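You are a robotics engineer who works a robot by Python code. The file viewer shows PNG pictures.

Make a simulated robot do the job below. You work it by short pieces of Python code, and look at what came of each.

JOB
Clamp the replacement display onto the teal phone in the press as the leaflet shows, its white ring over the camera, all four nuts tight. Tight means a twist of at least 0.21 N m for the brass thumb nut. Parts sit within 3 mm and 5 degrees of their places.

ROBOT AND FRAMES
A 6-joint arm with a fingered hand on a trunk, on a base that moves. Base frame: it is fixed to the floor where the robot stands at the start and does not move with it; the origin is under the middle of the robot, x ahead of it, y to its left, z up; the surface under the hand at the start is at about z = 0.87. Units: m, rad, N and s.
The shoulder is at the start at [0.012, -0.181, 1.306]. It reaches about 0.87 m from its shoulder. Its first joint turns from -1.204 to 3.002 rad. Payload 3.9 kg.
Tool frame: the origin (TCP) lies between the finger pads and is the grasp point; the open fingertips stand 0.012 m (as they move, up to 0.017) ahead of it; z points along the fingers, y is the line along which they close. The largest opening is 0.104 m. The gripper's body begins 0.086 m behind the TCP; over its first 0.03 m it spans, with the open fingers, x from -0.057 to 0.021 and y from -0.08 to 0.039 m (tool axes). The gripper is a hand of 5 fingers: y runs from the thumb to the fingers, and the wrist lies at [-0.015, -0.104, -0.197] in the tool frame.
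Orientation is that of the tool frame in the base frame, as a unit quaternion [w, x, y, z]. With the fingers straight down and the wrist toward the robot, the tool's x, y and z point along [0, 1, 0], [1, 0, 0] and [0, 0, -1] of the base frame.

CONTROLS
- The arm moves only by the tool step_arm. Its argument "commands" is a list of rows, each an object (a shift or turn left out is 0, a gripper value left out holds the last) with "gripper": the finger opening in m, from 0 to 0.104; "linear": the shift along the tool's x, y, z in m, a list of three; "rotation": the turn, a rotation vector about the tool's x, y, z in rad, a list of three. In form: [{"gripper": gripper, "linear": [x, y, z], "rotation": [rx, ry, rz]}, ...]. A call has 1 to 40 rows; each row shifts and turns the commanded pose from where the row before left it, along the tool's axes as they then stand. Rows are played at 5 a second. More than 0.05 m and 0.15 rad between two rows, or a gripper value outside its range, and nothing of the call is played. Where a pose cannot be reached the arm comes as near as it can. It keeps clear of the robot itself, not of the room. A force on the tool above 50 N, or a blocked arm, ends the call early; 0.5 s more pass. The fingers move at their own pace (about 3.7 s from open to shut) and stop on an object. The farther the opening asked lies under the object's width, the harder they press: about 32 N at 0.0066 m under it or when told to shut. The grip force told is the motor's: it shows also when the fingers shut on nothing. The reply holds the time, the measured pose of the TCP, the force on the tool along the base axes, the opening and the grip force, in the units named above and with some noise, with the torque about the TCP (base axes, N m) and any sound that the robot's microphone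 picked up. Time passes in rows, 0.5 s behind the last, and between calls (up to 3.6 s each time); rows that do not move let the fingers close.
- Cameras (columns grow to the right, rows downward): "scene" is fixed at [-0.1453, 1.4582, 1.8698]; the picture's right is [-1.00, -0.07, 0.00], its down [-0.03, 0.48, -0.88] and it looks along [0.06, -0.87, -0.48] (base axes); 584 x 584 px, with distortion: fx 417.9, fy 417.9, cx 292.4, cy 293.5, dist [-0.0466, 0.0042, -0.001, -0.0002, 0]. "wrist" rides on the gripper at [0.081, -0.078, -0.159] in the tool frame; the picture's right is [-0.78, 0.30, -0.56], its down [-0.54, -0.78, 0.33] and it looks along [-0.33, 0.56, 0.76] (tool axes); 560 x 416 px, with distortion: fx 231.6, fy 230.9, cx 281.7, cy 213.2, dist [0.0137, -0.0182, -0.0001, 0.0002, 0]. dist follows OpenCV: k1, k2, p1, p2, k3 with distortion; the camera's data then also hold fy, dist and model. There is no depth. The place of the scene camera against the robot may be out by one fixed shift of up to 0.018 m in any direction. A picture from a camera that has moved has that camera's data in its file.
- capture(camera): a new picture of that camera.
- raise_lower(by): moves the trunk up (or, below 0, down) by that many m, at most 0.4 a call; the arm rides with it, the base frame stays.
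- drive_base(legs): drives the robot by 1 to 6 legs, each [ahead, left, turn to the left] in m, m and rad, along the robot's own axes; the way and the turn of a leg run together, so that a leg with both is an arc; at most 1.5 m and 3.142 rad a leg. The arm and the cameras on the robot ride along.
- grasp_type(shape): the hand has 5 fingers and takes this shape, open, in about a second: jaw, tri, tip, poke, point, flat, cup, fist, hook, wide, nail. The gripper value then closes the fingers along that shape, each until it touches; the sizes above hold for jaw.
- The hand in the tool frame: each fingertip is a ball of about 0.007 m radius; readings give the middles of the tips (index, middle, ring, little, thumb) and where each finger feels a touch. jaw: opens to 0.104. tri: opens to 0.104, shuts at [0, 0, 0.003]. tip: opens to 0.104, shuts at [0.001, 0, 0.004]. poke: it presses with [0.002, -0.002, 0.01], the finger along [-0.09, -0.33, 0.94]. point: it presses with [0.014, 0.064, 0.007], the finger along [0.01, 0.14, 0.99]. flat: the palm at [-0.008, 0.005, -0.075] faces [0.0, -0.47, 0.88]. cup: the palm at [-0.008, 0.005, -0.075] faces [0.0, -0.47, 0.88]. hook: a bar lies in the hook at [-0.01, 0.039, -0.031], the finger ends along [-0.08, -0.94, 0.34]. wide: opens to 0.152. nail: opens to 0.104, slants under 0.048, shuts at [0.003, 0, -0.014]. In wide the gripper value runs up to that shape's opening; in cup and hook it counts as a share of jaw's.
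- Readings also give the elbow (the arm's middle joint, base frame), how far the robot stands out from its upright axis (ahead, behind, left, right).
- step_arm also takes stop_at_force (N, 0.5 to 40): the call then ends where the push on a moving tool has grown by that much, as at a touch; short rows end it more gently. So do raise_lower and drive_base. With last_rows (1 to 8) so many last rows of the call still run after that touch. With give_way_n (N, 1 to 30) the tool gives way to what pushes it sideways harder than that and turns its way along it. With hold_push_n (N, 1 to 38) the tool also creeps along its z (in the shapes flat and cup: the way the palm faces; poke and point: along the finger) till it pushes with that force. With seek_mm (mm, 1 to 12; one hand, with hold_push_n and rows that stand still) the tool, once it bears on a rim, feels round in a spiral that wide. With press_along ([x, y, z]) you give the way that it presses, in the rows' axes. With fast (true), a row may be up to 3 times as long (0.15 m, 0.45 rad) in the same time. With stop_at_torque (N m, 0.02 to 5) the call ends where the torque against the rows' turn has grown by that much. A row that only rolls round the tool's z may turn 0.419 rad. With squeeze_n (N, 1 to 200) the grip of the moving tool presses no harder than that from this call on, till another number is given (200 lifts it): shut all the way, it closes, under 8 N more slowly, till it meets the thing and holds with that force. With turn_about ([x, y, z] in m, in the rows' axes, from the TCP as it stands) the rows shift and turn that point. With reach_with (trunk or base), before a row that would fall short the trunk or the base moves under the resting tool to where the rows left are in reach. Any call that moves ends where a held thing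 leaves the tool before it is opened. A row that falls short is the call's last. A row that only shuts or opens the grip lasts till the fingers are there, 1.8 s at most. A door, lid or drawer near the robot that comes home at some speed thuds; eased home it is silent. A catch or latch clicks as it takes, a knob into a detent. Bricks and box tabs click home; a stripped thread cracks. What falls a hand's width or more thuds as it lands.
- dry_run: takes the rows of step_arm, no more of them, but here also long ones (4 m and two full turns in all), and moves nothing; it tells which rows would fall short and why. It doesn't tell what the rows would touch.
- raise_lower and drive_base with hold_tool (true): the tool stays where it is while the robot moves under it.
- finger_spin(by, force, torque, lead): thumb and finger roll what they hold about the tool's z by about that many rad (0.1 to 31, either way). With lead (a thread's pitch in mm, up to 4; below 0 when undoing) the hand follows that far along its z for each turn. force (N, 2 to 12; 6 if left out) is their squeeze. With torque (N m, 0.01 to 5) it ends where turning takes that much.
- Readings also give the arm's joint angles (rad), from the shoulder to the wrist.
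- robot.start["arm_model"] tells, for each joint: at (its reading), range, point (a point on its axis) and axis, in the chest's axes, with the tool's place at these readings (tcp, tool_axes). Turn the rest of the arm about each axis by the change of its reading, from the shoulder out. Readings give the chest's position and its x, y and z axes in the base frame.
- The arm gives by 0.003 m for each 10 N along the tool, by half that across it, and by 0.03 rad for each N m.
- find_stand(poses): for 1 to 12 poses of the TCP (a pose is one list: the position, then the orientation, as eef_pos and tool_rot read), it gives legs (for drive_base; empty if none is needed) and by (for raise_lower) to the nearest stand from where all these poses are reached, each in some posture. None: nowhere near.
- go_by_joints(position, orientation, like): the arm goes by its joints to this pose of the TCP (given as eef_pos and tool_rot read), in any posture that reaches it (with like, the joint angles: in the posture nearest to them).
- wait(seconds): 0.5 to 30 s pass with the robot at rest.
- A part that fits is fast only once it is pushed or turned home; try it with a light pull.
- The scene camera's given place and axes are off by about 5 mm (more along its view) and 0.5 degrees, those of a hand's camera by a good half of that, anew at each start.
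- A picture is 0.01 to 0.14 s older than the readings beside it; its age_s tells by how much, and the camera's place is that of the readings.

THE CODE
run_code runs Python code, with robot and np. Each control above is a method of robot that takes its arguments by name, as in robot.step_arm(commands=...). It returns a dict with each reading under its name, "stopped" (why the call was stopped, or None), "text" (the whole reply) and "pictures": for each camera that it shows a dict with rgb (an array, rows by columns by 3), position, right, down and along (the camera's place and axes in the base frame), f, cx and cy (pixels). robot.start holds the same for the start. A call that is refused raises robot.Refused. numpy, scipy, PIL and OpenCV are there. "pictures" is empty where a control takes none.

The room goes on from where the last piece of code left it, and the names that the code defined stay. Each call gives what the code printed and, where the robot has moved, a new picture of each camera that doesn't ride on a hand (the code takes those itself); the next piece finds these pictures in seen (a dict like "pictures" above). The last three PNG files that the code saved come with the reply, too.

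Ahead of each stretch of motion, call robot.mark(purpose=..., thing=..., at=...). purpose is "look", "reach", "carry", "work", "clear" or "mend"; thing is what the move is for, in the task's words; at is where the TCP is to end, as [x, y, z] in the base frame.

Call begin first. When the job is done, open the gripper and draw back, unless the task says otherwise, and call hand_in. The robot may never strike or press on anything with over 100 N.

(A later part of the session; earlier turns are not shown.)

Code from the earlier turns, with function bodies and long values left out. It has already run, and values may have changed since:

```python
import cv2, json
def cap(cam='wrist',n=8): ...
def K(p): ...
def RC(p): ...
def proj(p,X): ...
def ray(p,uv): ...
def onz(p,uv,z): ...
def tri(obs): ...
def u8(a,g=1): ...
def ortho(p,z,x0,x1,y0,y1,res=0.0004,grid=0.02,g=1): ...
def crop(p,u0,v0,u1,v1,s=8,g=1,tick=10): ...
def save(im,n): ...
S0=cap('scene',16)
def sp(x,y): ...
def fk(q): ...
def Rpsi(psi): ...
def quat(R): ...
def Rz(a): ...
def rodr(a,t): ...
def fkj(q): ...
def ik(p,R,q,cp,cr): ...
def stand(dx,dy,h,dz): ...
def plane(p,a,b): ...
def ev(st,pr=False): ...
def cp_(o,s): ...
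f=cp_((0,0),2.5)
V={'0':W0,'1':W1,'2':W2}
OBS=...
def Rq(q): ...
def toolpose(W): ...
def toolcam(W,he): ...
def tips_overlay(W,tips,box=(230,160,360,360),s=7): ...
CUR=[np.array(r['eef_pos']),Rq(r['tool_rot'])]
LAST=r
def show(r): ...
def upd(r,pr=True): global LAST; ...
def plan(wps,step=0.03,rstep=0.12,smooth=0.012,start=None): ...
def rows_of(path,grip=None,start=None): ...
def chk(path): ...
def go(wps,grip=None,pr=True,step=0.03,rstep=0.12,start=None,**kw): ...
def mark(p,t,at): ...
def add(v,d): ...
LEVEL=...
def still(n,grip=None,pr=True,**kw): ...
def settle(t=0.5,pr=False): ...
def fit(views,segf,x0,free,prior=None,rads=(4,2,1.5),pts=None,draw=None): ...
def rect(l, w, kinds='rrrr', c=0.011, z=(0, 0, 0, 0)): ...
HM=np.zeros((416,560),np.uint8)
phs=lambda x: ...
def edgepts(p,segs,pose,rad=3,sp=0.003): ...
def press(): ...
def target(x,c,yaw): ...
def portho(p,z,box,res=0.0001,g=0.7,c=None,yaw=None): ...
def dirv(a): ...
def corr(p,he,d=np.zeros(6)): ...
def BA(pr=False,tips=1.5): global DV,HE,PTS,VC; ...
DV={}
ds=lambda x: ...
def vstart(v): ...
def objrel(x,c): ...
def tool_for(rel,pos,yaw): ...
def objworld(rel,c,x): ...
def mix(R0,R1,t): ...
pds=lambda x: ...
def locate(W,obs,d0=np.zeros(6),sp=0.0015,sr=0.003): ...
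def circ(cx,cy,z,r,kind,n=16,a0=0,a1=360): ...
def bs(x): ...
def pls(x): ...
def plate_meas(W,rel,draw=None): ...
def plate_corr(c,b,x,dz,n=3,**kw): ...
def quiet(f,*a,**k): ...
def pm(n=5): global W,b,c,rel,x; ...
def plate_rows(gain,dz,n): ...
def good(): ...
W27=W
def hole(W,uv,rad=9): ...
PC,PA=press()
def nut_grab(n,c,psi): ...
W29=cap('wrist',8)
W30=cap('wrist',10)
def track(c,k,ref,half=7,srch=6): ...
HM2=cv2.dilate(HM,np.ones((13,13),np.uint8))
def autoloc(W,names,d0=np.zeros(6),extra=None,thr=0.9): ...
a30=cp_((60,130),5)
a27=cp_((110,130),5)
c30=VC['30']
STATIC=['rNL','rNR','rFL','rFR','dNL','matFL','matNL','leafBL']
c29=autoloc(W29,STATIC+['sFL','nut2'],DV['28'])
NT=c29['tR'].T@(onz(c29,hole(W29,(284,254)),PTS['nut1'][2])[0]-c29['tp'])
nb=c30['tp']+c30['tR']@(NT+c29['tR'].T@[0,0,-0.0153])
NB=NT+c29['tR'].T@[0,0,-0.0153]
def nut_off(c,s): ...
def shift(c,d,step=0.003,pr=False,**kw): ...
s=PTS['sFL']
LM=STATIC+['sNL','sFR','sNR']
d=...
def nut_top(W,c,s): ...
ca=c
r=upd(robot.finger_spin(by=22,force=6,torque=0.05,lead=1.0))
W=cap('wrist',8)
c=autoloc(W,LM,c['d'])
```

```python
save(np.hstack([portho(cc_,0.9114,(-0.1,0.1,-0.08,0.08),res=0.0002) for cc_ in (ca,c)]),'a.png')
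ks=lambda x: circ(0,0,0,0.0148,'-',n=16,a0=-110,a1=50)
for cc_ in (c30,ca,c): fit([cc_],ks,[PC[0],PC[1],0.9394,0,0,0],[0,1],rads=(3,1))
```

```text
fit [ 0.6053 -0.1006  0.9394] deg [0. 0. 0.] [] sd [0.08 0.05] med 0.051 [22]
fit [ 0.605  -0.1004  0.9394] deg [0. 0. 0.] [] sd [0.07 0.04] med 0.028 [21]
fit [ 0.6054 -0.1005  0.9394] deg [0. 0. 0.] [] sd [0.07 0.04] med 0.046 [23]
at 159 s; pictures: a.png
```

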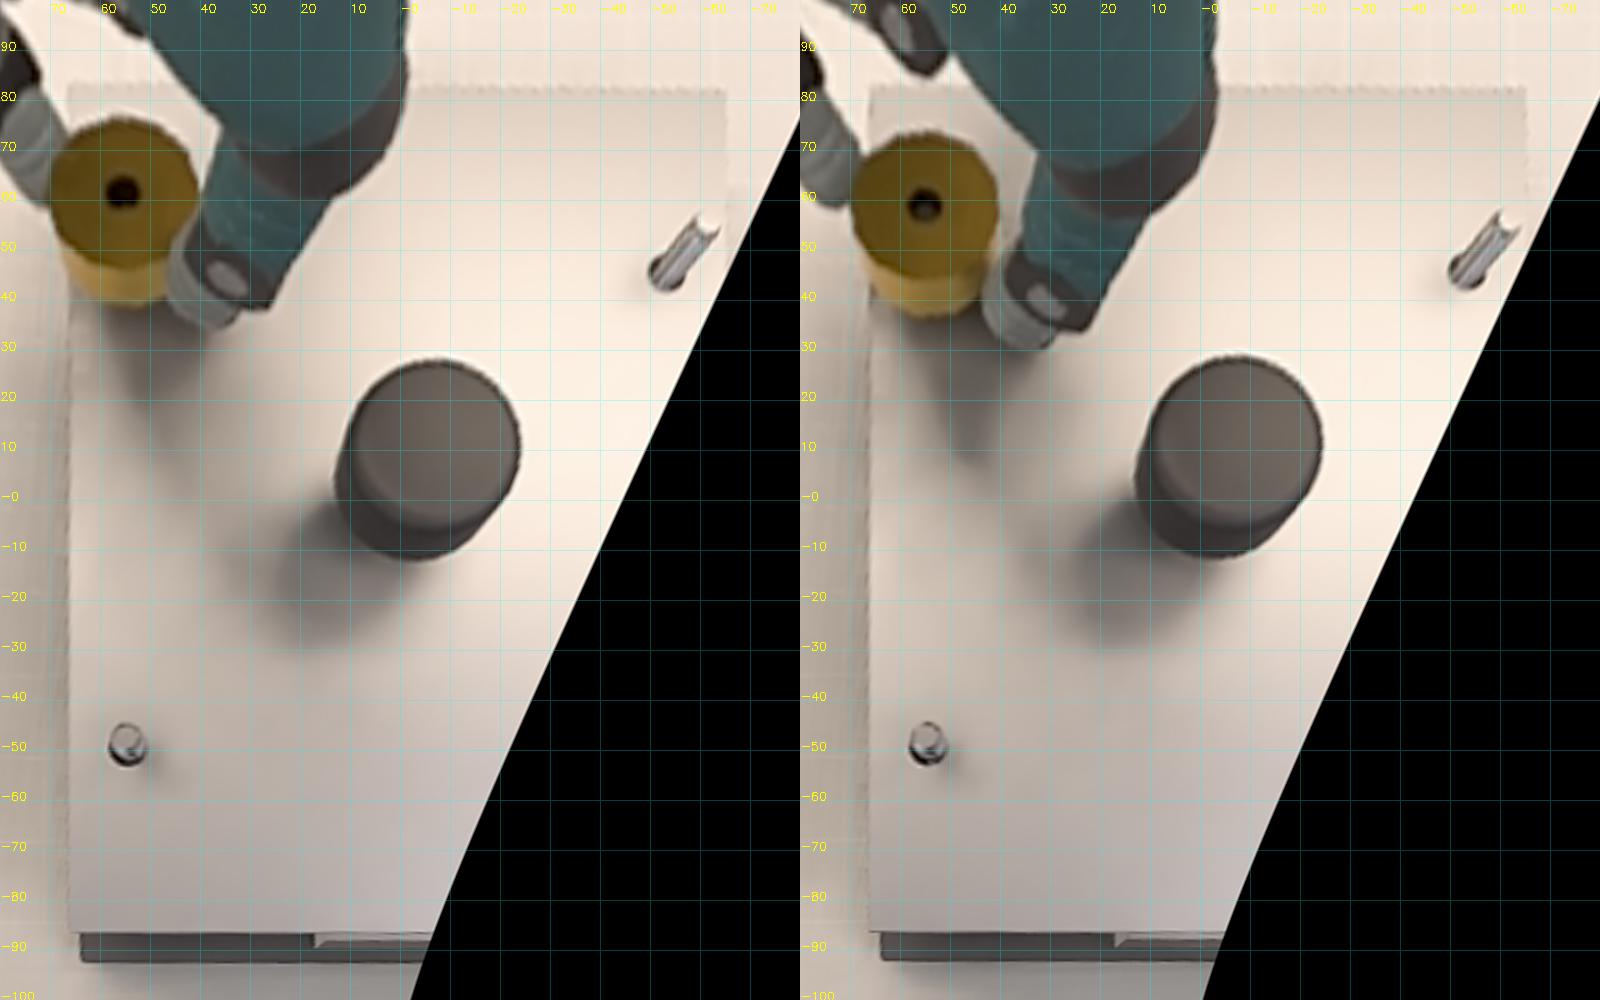

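```python
Wb=W
r=upd(robot.finger_spin(by=4,force=12,torque=0.28,lead=1.0))
W=cap('wrist',8); c=autoloc(W,LM,c['d']); nut_top(W,c,s); fit([c],ks,[PC[0],PC[1],0.9394,0,0,0],[0,1],rads=(3,1))
save(np.hstack([crop(w,245,220,315,295,s=12,g=.8) for w in (Wb,W)]),'b.png')
```

```text
stopped the twist at the wrist rose to the torque asked for t 187.5 pos [0.6573, -0.0504, 0.9235] psi 50.02 z [-0.0089 -0.001  -1.    ] F [-0.3, 0.5, 2.9] T [-0.06, 0.1, -0.01] w 0.0435 0.0
    fingertips: [[-0.0004, 0.0295, 0.0037], [-0.0087, -0.0042, -0.0475], [-0.0249, -0.0065, -0.0546], [-0.0363, -0.0077, -0.062], [-0.0005, -0.0292, 0.0029]]
    touch: [-, -, -, -, [0.004, -0.0332, 0.0117]]
    joint angles: [0.356, 0.152, 0.0, 1.763, 0.48, -1.546, -0.459]
    fingers rolled: 3.735
    strokes: 7
    stopped: the twist at the wrist rose to the torque asked for
['rNL', 'rNR', 'rFL', 'rFR', 'dNL', 'matFL', 'matNL', 'leafBL']
loc [-0.73  0.02  0.07  4.47 -1.74 -1.25] [ 0.1  -0.06  0.03 -0.07  0.13  0.01 -0.28  0.2  -0.26 -0.04  0.19  0.36 -0.1   0.03  0.17 -0.45]
nut top z 0.9263 res 0.51 tcp [ 0.6568 -0.0496  0.9231] stud in tool [-2.5  0.2 -0.7]
fit [ 0.6059 -0.1004  0.9394] deg [0. 0. 0.] [] sd [0.07 0.04] med 0.083 [23]
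at 188 s; pictures: scene, b.png
```

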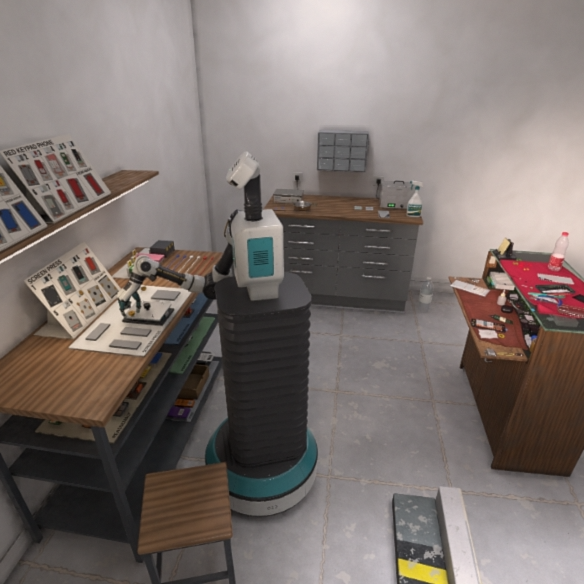

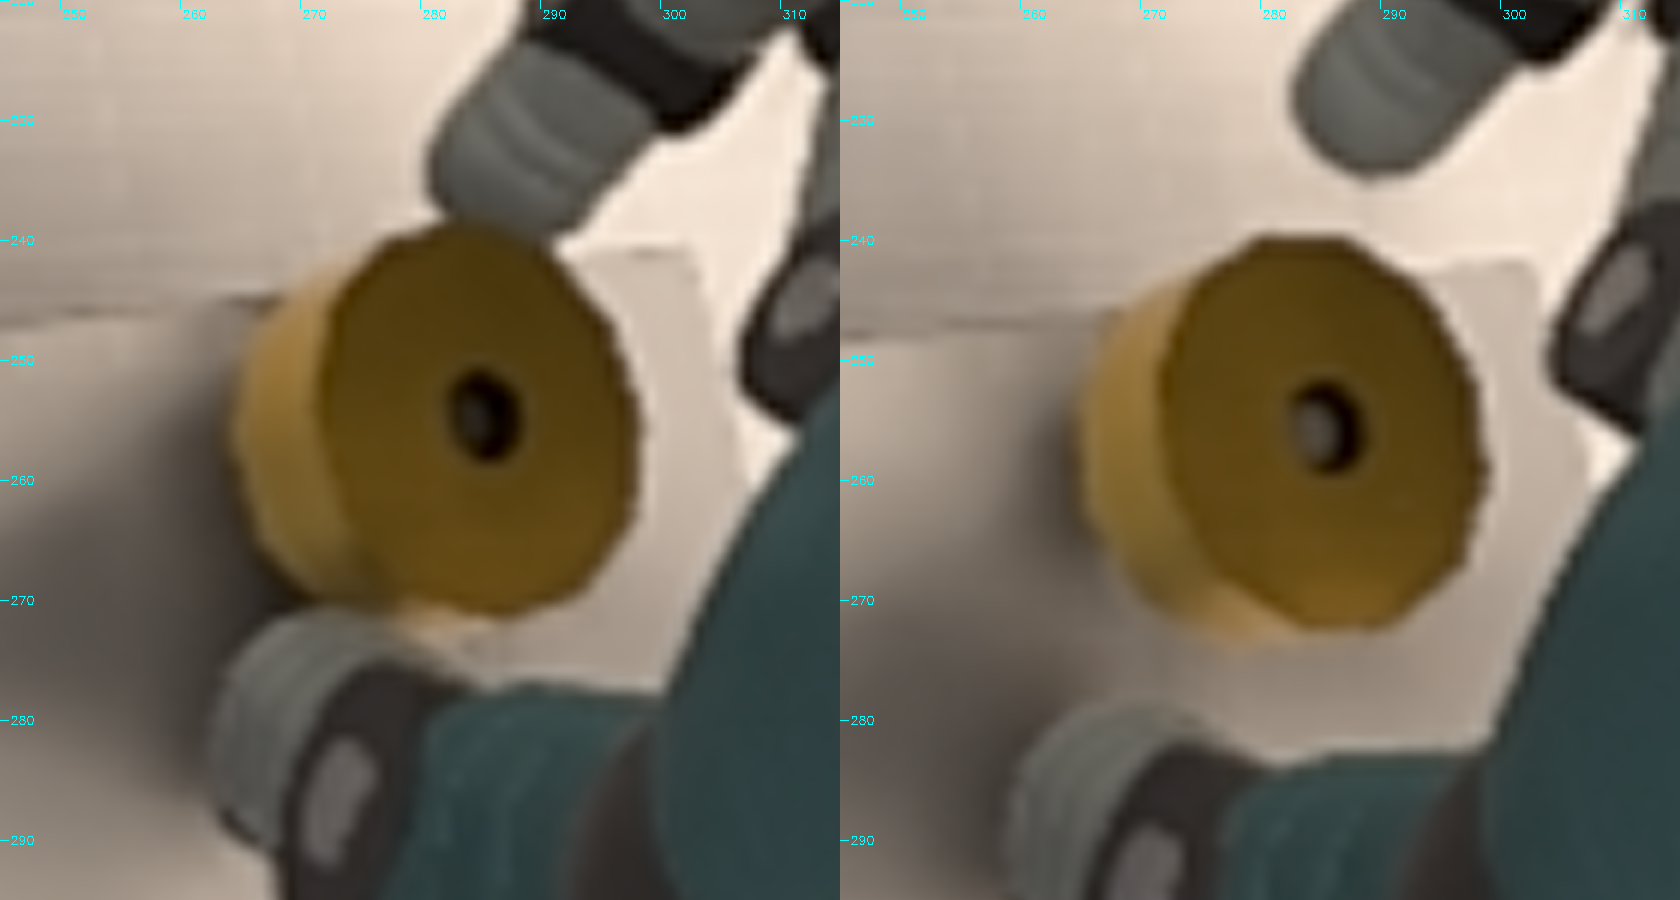

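```python
mark('work','brass thumb nut',[s[0],s[1],0.926])
d=np.r_[(s-c['tp'])[:2]*0.7,0.0032]
rows=rows_of([(c['tp']+d,c['tR'])],start=[c['tp'],c['tR']])+[{'gripper':0.012}]+[{}]*6
r=upd(robot.step_arm(commands=rows,squeeze_n=25))
T0=r['ft_torque'][2]
r=upd(robot.step_arm(commands=[{'rotation':[0,0,0.04]}]*22,stop_at_torque=0.27))
r=settle(pr=True)
W2_=cap('wrist',6); save(np.hstack([crop(w,245,220,315,295,s=12,g=.8) for w in (W,W2_)]),'b.png')
```

```text
stopped None t 189.8 pos [0.6593, -0.0516, 0.9246] psi 50.12 z [-0.0051 -0.0024 -1.    ] F [-1.4, -2.1, -0.4] T [0.0, 0.02, 0.0] w 0.0199 25.7
    mean force: [-0.5, -1.96, 0.14]
    fingertips: [[0.0019, 0.0165, 0.0039], [-0.0087, -0.0036, -0.0588], [-0.0249, -0.0056, -0.0649], [-0.0374, -0.0051, -0.0693], [-0.0002, -0.0172, 0.0028]]
    touch: [[0.0, 0.0116, 0.0041], -, -, -, [0.0012, -0.0132, 0.0033]]
    joint angles: [0.358, 0.155, 0.0, 1.763, 0.485, -1.545, -0.457]
    joints allow a turn about the tool's z of: [0.873, -1.047]
stopped stopped in row 8: the torque grew by the amount asked; the commanded pose is now the measured one t 192.1 pos [0.6578, -0.0485, 0.9251] psi 36.26 z [-0.0089  0.0045 -0.9999] F [-2.8, 1.1, -0.3] T [-0.01, 0.03, 0.33] w 0.0182 24.8
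    fingertips: [[-0.0007, 0.0154, 0.0028], [-0.0086, -0.0024, -0.0586], [-0.0252, -0.0043, -0.0657], [-0.0374, -0.0051, -0.0693], [-0.0038, -0.0179, 0.0034]]
    touch: [[-0.0005, 0.0128, 0.0016], -, -, -, [-0.003, -0.0141, 0.003]]
    joint angles: [0.321, 0.082, 0.0, 1.801, 0.283, -1.499, -0.265]
    joints allow a turn about the tool's z of: [0.698, -1.396]
    stopped in row 8: the torque grew by the amount asked; the commanded pose is now the measured one
stopped None t 192.6 pos [0.6579, -0.0488, 0.9252] psi 36.41 z [-0.0062  0.0054 -1.    ] F [-0.8, 0.5, 0.4] T [0.0, 0.02, 0.37] w 0.018 24.3
    mean force: [-1.33, 0.27, 0.01]
    fingertips: [[0.0004, 0.0163, 0.0039], [-0.0086, -0.0024, -0.0586], [-0.0252, -0.0043, -0.0657], [-0.0374, -0.0051, -0.0693], [-0.0038, -0.0179, 0.0034]]
    touch: [[-0.0011, 0.0127, 0.0036], -, -, -, [-0.0019, -0.015, 0.0035]]
    joint angles: [0.323, 0.084, 0.0, 1.801, 0.284, -1.499, -0.265]
at 193 s; pictures: scene, b.png
```

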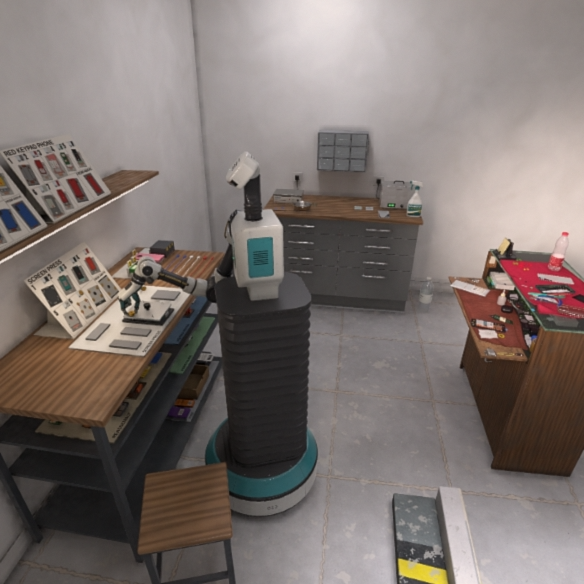

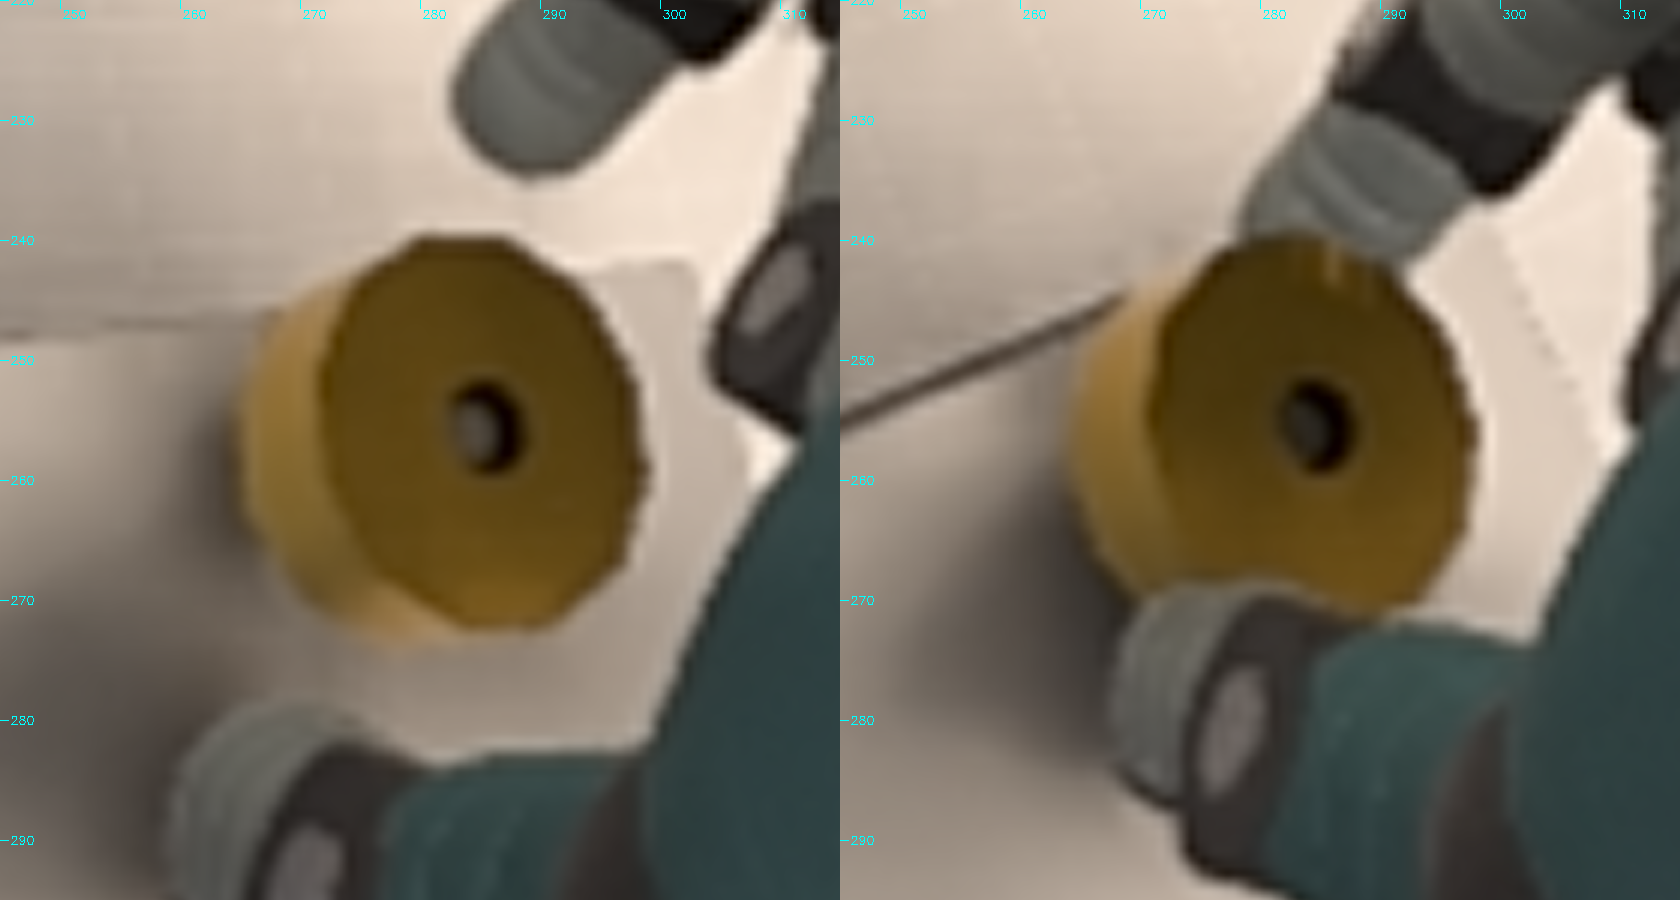

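```python
def leave_to(n,psi,zc=0.958):
    mark('clear','brass thumb nut',CUR[0]+[0,0,0.025])
    still(1,grip=0.038,pr=False); p=CUR[0].copy(); R0=CUR[1].copy(); R1=Rpsi(psi); u=(n-p)[:2]; L=np.linalg.norm(u); u/=L
    mark('reach','brass thumb nut',[n[0],n[1],0.894])
    r=go([(p+[0,0,0.018],None,0.012),((*(p[:2]+u*0.025),zc),mix(R0,R1,0.15),0.025),((*(n[:2]-u*0.05),zc-0.005),mix(R0,R1,0.85),0.03),((*(n[:2]-u*0.008),0.932),R1,0.022),((n[0],n[1],0.913),R1,0.012)]); settle()
    return r
n=PTS['nut2']; leave_to(n,50)
W31=cap('wrist',10); save(crop(W31,0,0,560,416,s=2.5,tick=50),'a.png')
c=corr(W31,HE,DV['28']); c=autoloc(W31,STATIC+['sFR','sNR','sNL','nut3','nut4'],DV['28'],extra={'nut2':hole(W31,proj(c,n)[0])}); print(c['tp'],CUR[0],n)
```

```text
stopped None t 196.9 pos [0.7745, -0.2105, 0.912] psi 50.01 z [ 0.0024 -0.0051 -1.    ] F [0.3, -0.1, 0.5] T [-0.02, -0.01, -0.02] w 0.0388 0.3
    fingertips: [[-0.0007, 0.0259, 0.0037], [-0.0083, -0.0036, -0.0463], [-0.0248, -0.0069, -0.056], [-0.037, -0.0074, -0.0618], [-0.0015, -0.0268, 0.003]]
    joint angles: [0.679, 0.489, 0.0, 1.087, 0.84, -1.342, -0.801]
    joints allow a turn about the tool's z of: [2.443, -0.349]
    err mm [-0.4645 -2.0787 -1.    ] rot mrad [-5.1254 -2.39    0.248 ]
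code55:9: RuntimeWarning: invalid value encountered in divide
  w=np.clip((0.85-im/np.maximum(k[0]*X+k[1]*Y+k[2],1))/0.35,0,1)*(d<5); cc=np.array([(w*X).sum(),(w*Y).sum()])/w.sum()
['nut2', 'leafBL', 'nut3']
Traceback (most recent call last):
  File "code64", line 10, in <module>
    c=corr(W31,HE,DV['28']); c=autoloc(W31,STATIC+['sFR','sNR','sNL','nut3','nut4'],DV['28'],extra={'nut2':hole(W31,proj(c,n)[0])}); print(c['tp'],CUR[0],n)
                               ~~~~~~~^^^^^^^^^^^^^^^^^^^^^^^^^^^^^^^^^^^^^^^^^^^^^^^^^^^^^^^^^^^^^^^^^^^^^^^^^^^^^^^^^^^^^^^^^^^^^
  File "code58", line 21, in autoloc
    print(list(obs)); c=locate(W,obs,d0); c['obs']=obs; return c
                        ~~~~~~^^^^^^^^^^
  File "code41", line 5, in locate
    s=least_squares(fun,d0,x_scale=0.001,loss='soft_l1',f_scale=2); print('loc',np.round(s.x*1000,2),np.round(s.fun[:-6]*.2,2)); c=corr(W,HE,s.x); c['d']=s.x; return c
ValueError: Residuals are not finite in the initial point.
at 197 s; pictures: scene, a.png
```

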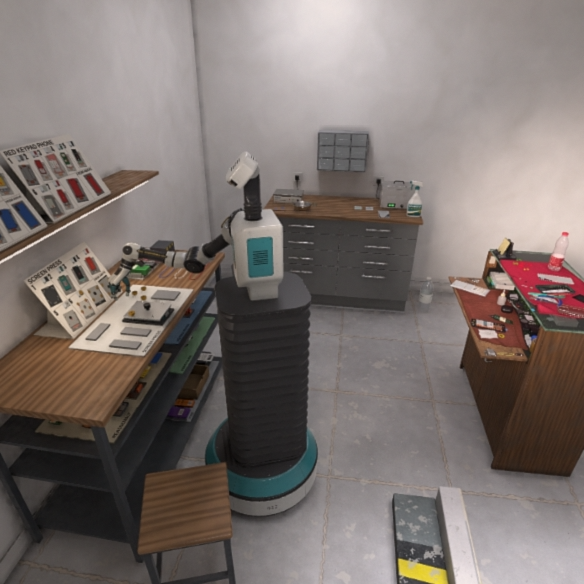

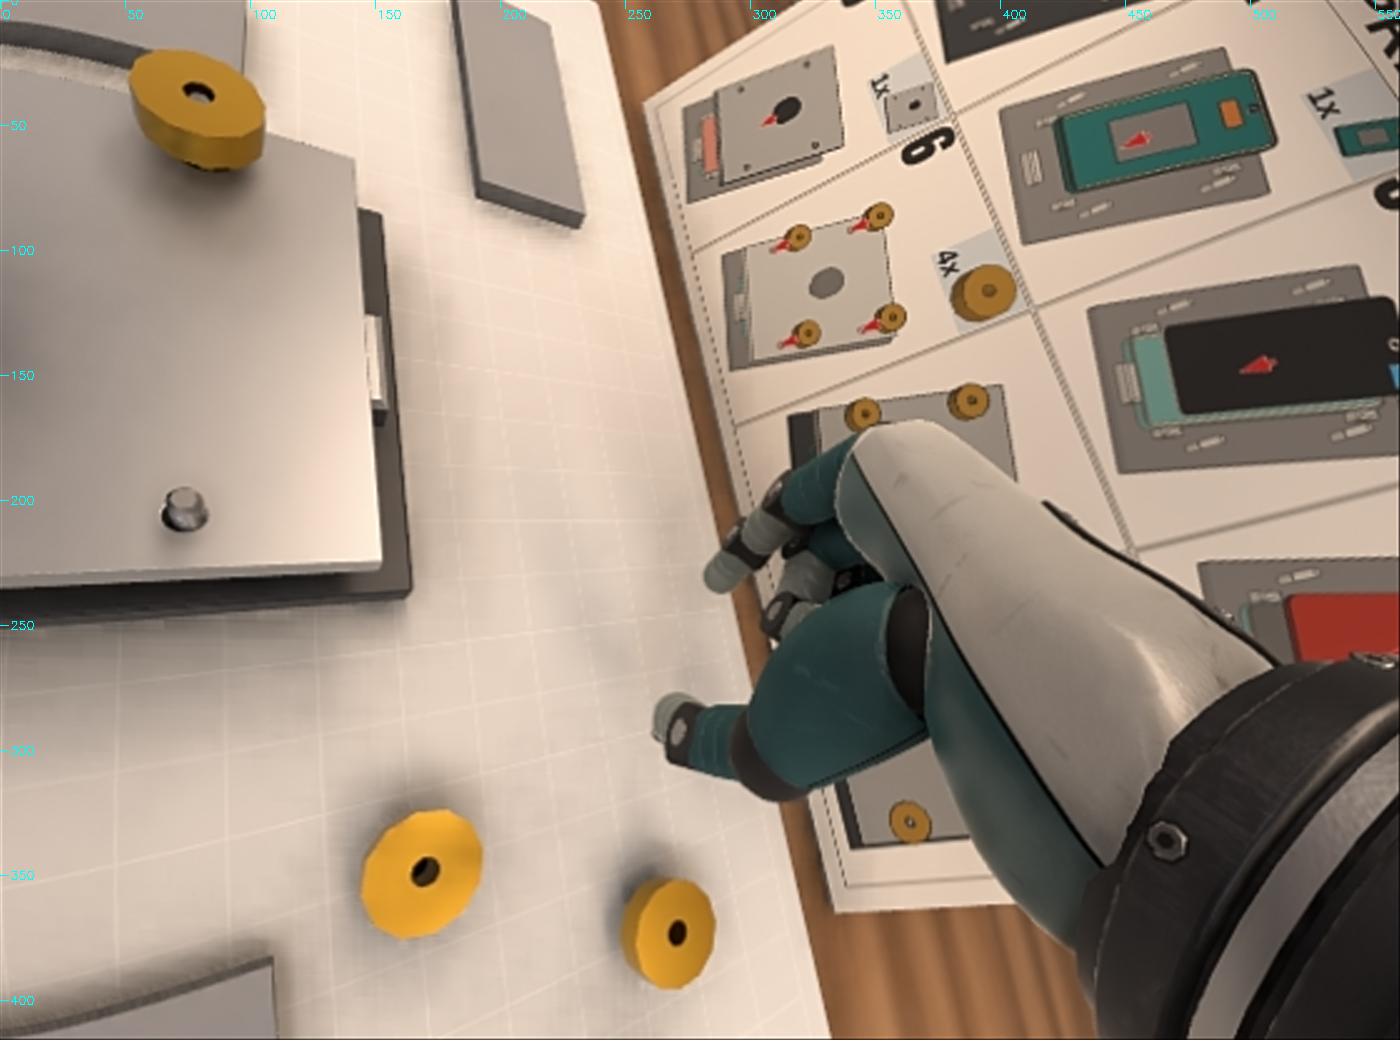

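```python
c=corr(W31,HE,DV['28']); u=hole(W31,f(425,871)); print(onz(c,u,0.8936),onz(c,hole(W31,f(677,932)),0.8936),PTS['nut3'])
S1=cap('scene',12)
save(np.hstack([crop(S_,90,260,200,345,s=8) for S_ in (S0,S1)]),'a.png')
save(np.hstack([crop(w,200,280,440,416,s=3.5,tick=50) for w in (W,W2_)]),'b.png')
print(proj(corr(W2_,HE),PTS['nut2']),proj(corr(W,HE),PTS['nut2']))
save(crop(W31,130,300,300,410,s=9),'c.png')
print(LAST['text'])
```

```text
[[ 0.6872 -0.2481  0.8936]] [[ 0.7495 -0.2923  0.8936]] [ 0.7486 -0.2926  0.8935]
[[393.8758 334.5026]] [[391.1375 379.8163]]
time_s: 197.5
eef_pos: [0.7749, -0.2109, 0.9125]
tool_rot: [0.002, 0.342, 0.94, -0.002]
wrist_force: [0.4, -0.1, -0.7]
mean force: [0.8, -0.09, 0.24]
ft_torque: [-0.02, 0.01, 0.01]
gripper_width: 0.0388
gripper_force: 0.1
shape: tip
fingertips: [[-0.0007, 0.0259, 0.0037], [-0.0083, -0.0036, -0.0463], [-0.0248, -0.0069, -0.056], [-0.037, -0.0074, -0.0618], [-0.0015, -0.0268, 0.003]]
joint angles: [0.675, 0.49, 0.0, 1.091, 0.841, -1.342, -0.801]
elbow: [0.4065, -0.2537, 1.0925]
trunk travel left (down, up): [-0.409, 0.048]
robot x, y, heading: [0.1029, 0.0059, 0.302]
stands out: [0.635, 0.31, 0.284, 0.526]
chest position: [0.0757, -0.0058, 1.3056]
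chest axes: [[0.9559, 0.2935, -0.0086], [-0.2934, 0.956, 0.0034], [0.0092, -0.0007, 1.0]]
at 197 s; pictures: a.png, b.png, c.png
```

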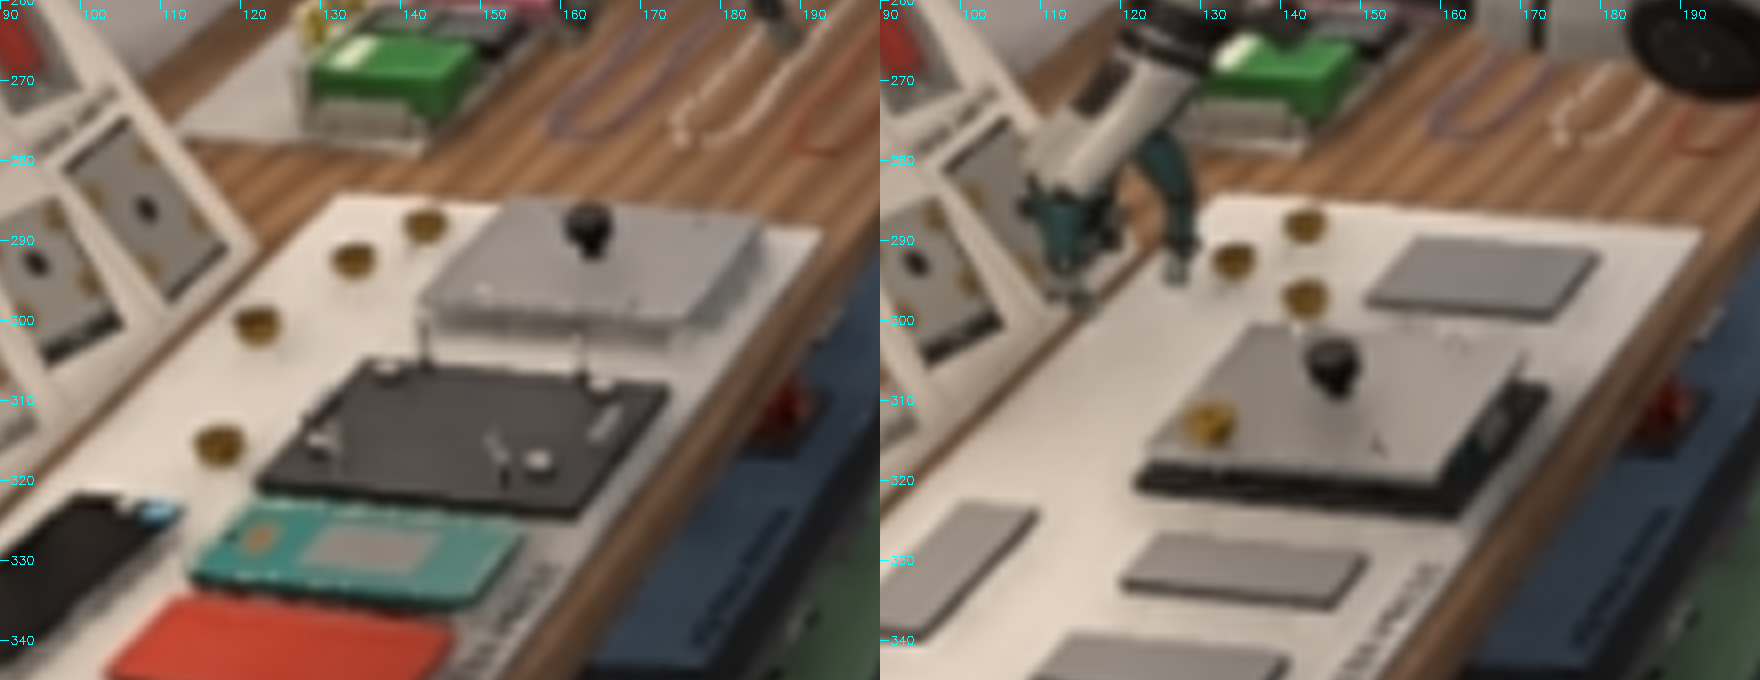

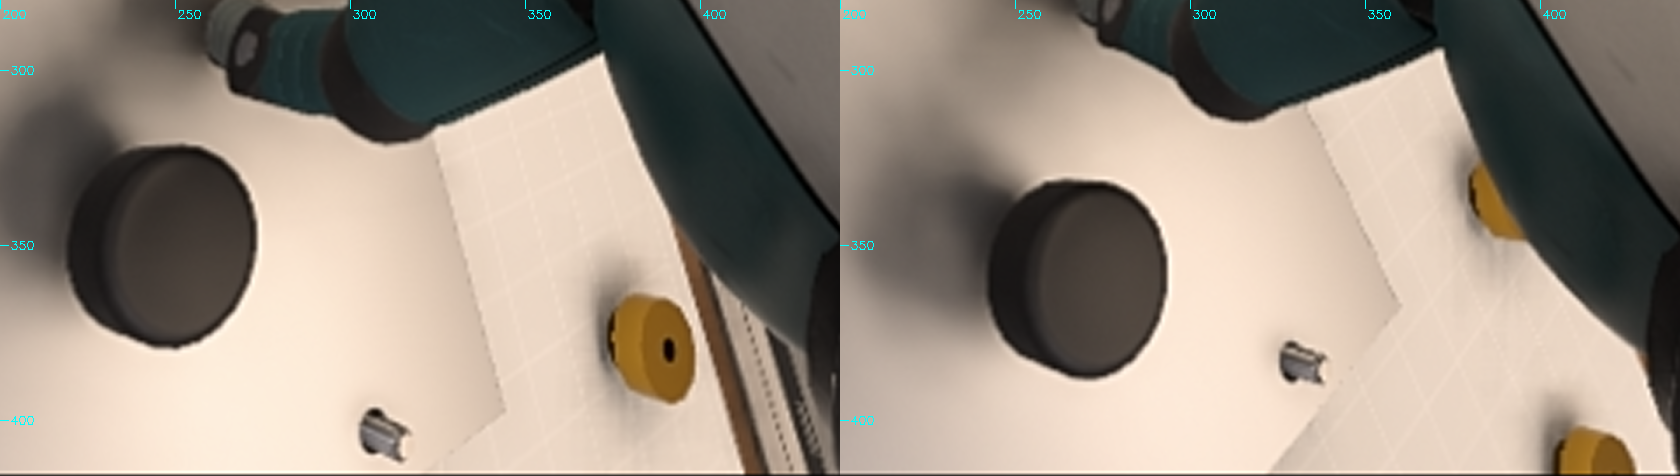

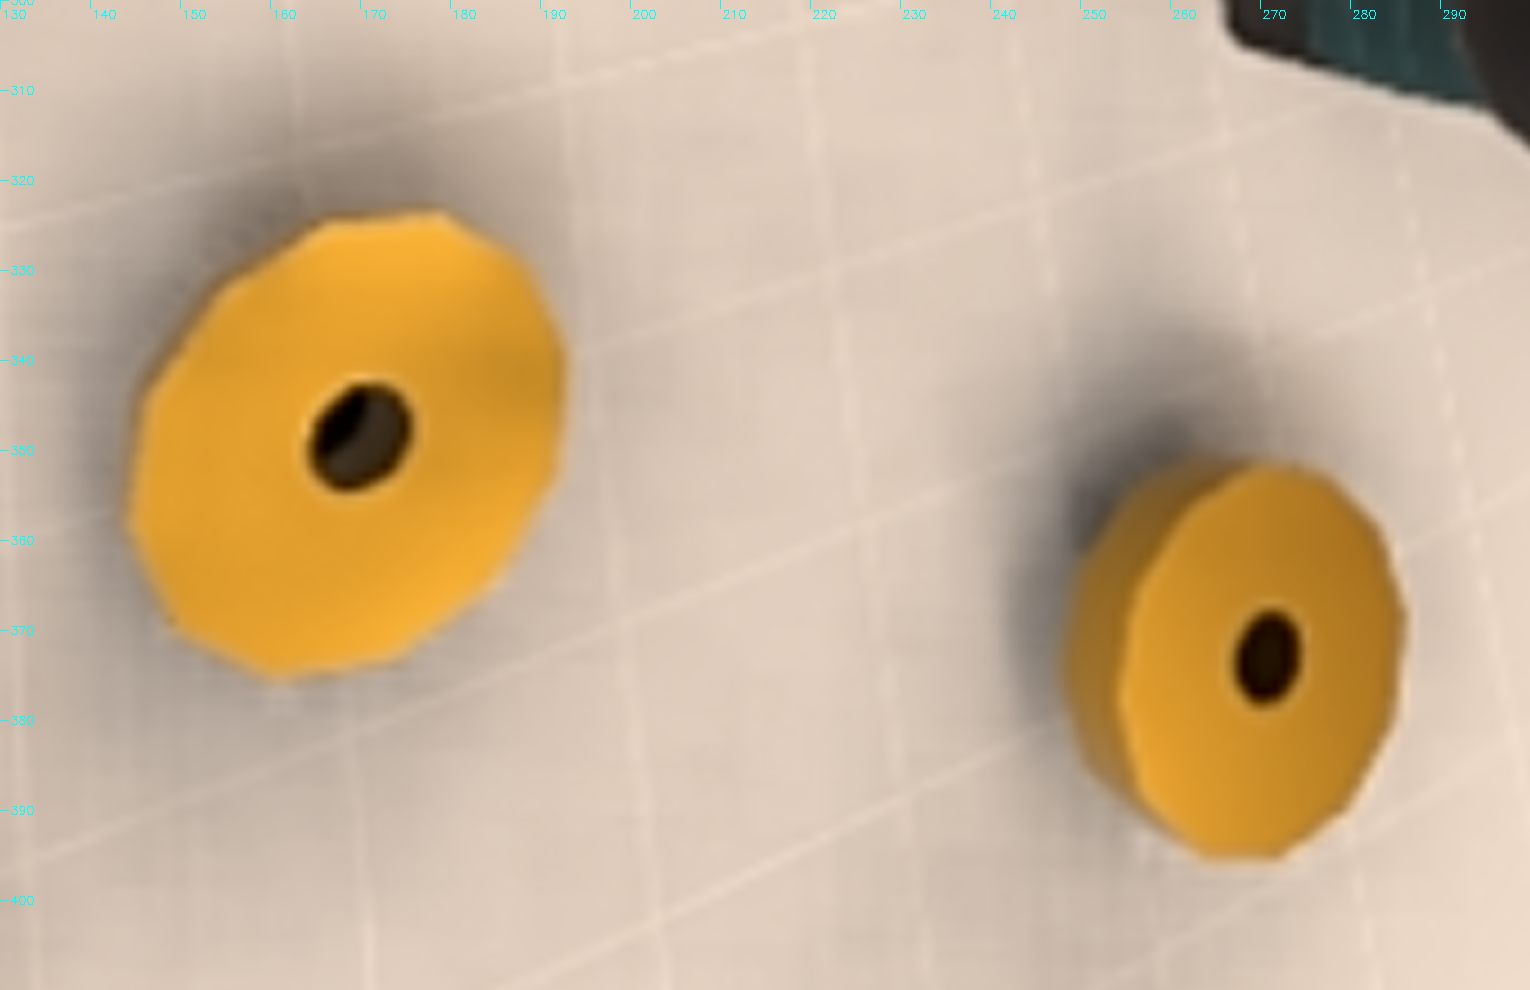

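```python
c=autoloc(W31,STATIC,DV['28'],extra={'nut3':hole(W31,f(677,932)),'sFR':f(184,498),'bFL':f(383,213)})
n=onz(c,cp_((130,300),9)(360,437),0.8936)[0]; print(n,onz(c,f(273,958),0.887))
mark('reach','brass thumb nut',[n[0],n[1],0.894])
r=go([((0.73,-0.23,0.917),Rpsi(58),0.022),((n[0],n[1],0.913),Rpsi(65),0.018)]); settle()
W32=cap('wrist',10); save(crop(W32,0,0,560,416,s=2.5,tick=50),'a.png')
```

```text
['nut3', 'sFR', 'bFL', 'leafBL']
loc [-0.39  0.54  1.12  1.34  6.11 -1.07] [ 0.06 -0.13  0.06  0.17 -1.48 -0.79  0.62  2.48]
[ 0.6861 -0.249   0.8936] [[ 0.6544 -0.2551  0.887 ]]
stopped None t 199.1 pos [0.6842, -0.2486, 0.9124] psi 64.71 z [ 0.0009  0.0039 -1.    ] F [-0.4, 0.0, -0.7] T [0.0, 0.0, 0.0] w 0.0388 0.1
    fingertips: [[-0.0007, 0.0259, 0.0037], [-0.0083, -0.0036, -0.0463], [-0.0248, -0.0069, -0.056], [-0.037, -0.0074, -0.0618], [-0.0015, -0.0268, 0.003]]
    joint angles: [0.36, 0.726, 0.0, 1.449, 1.204, -1.419, -0.887]
    joints allow a turn about the tool's z of: [3.142, -0.873]
    err mm [-1.9     0.3676 -0.6   ] rot mrad [ 3.9041 -0.8655 -5.1261]
at 200 s; pictures: scene, a.png
```

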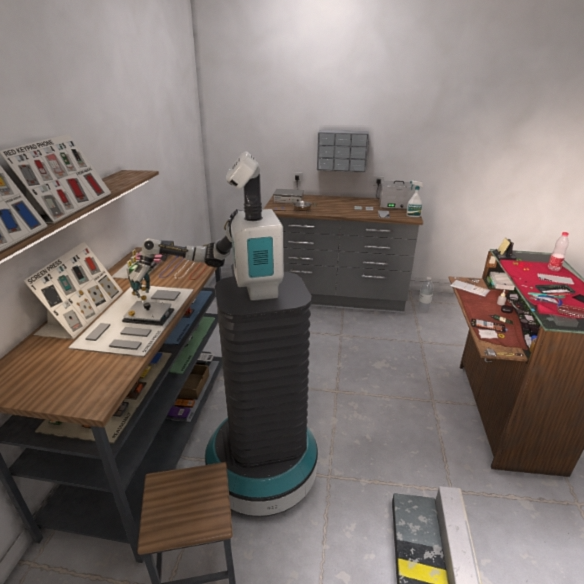

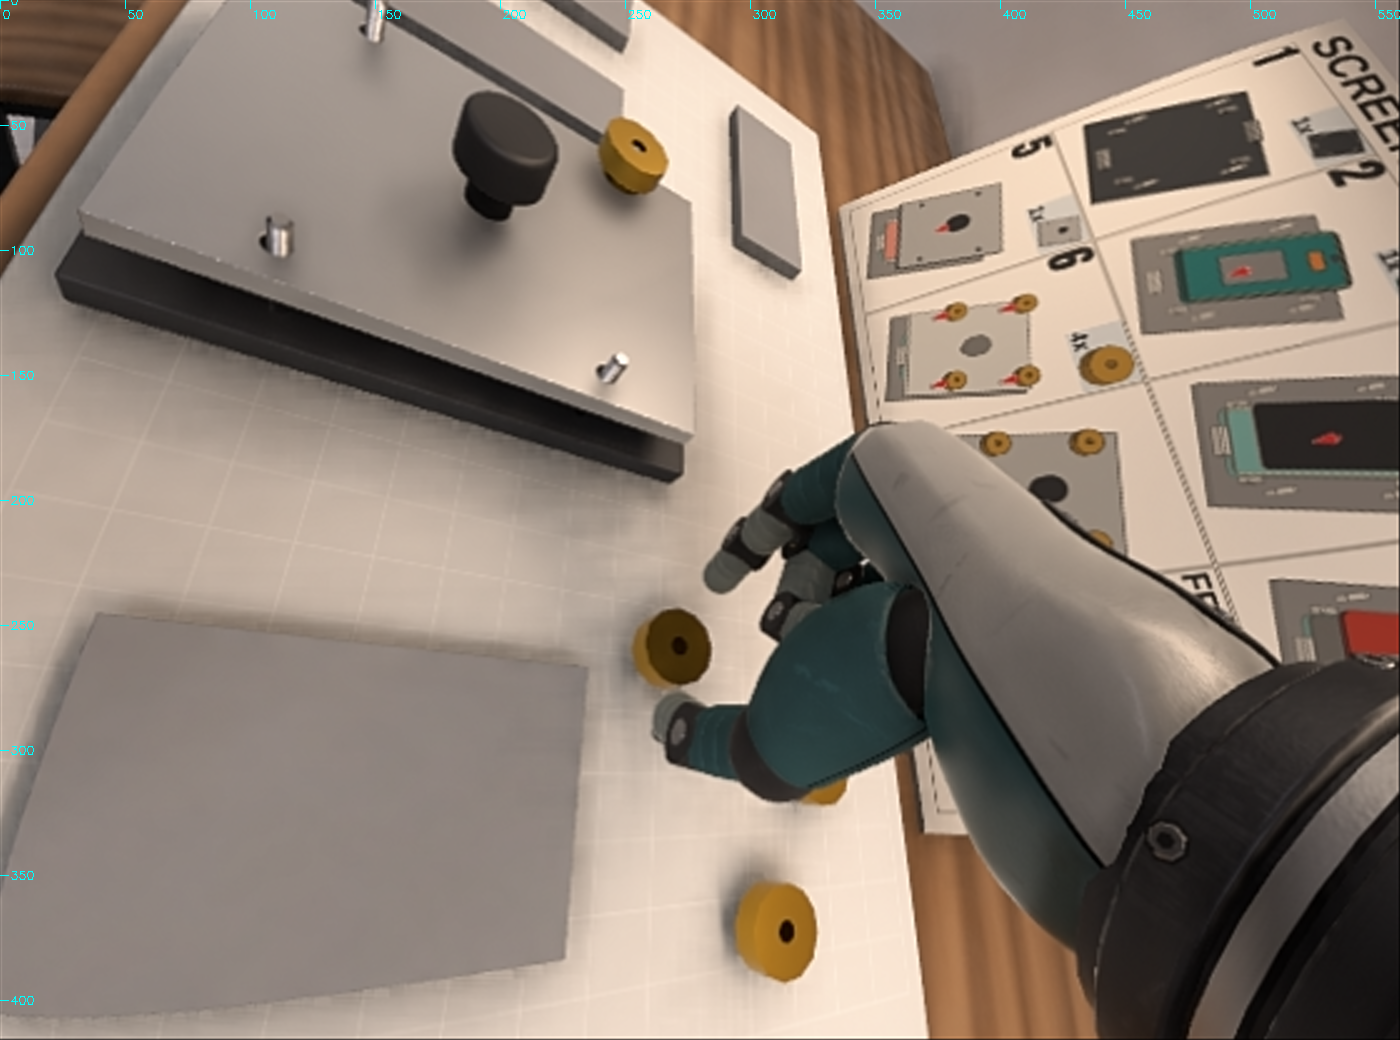

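```python
def sheet(c,names,fn,half=12,s=12):
    ims=[]
    for k in names:
        X=PTS[k] if isinstance(k,str) else k[1]; u=proj(c,X)[0]
        if not(5<u[0]<555 and 5<u[1]<411): continue
        o=np.round(u)-half; im=crop(c,*o,*(o+2*half),s=s,tick=5,g=.8); cv2.drawMarker(im,tuple(((u-o)*s).astype(int)),(255,0,0),cv2.MARKER_CROSS,10,1)
        cv2.putText(im,'%s %.1f %.1f'%(k if isinstance(k,str) else k[0],*u),(40,2*half*s-8),0,.5,(255,0,255),1); ims.append(im)
    while len(ims)%5: ims.append(np.zeros_like(ims[0]))
    save(np.vstack([np.hstack(ims[i:i+5]) for i in range(0,len(ims),5)]),fn)
c=locate(W32,{'nut4':hole(W32,f(787,931)),'sFR':f(620,358),'sNR':f(279,222),'matFL':f(817,133),'dNL':f(738,104),'leafBL':f(838,207),'rFL':f(624,92)},DV['21'])
sheet(c,['nut4','sFR','sNR','matFL','dNL','leafBL','rFL','bFR'],'a.png')
c31=locate(W31,{'nut3':hole(W31,f(677,932)),'sFR':f(184,498),'bFL':f(383,213),'leafBL':f(642,102)},DV['28'])
sheet(c31,['nut3','sFR','bFL','bFR','leafBL'],'b.png')
```

```text
loc [1.28 0.54 0.36 4.15 4.5  0.97] [-0.11  0.06  0.01  0.57  0.23 -0.3   0.03 -0.05 -0.42  0.66  0.5  -0.53 -0.39 -0.15]
loc [-0.35  0.58  1.14  3.23  8.04  0.65] [-0.03  0.03  0.19  0.06 -1.17 -0.34  0.2   0.23]
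at 200 s; pictures: a.png, b.png
```

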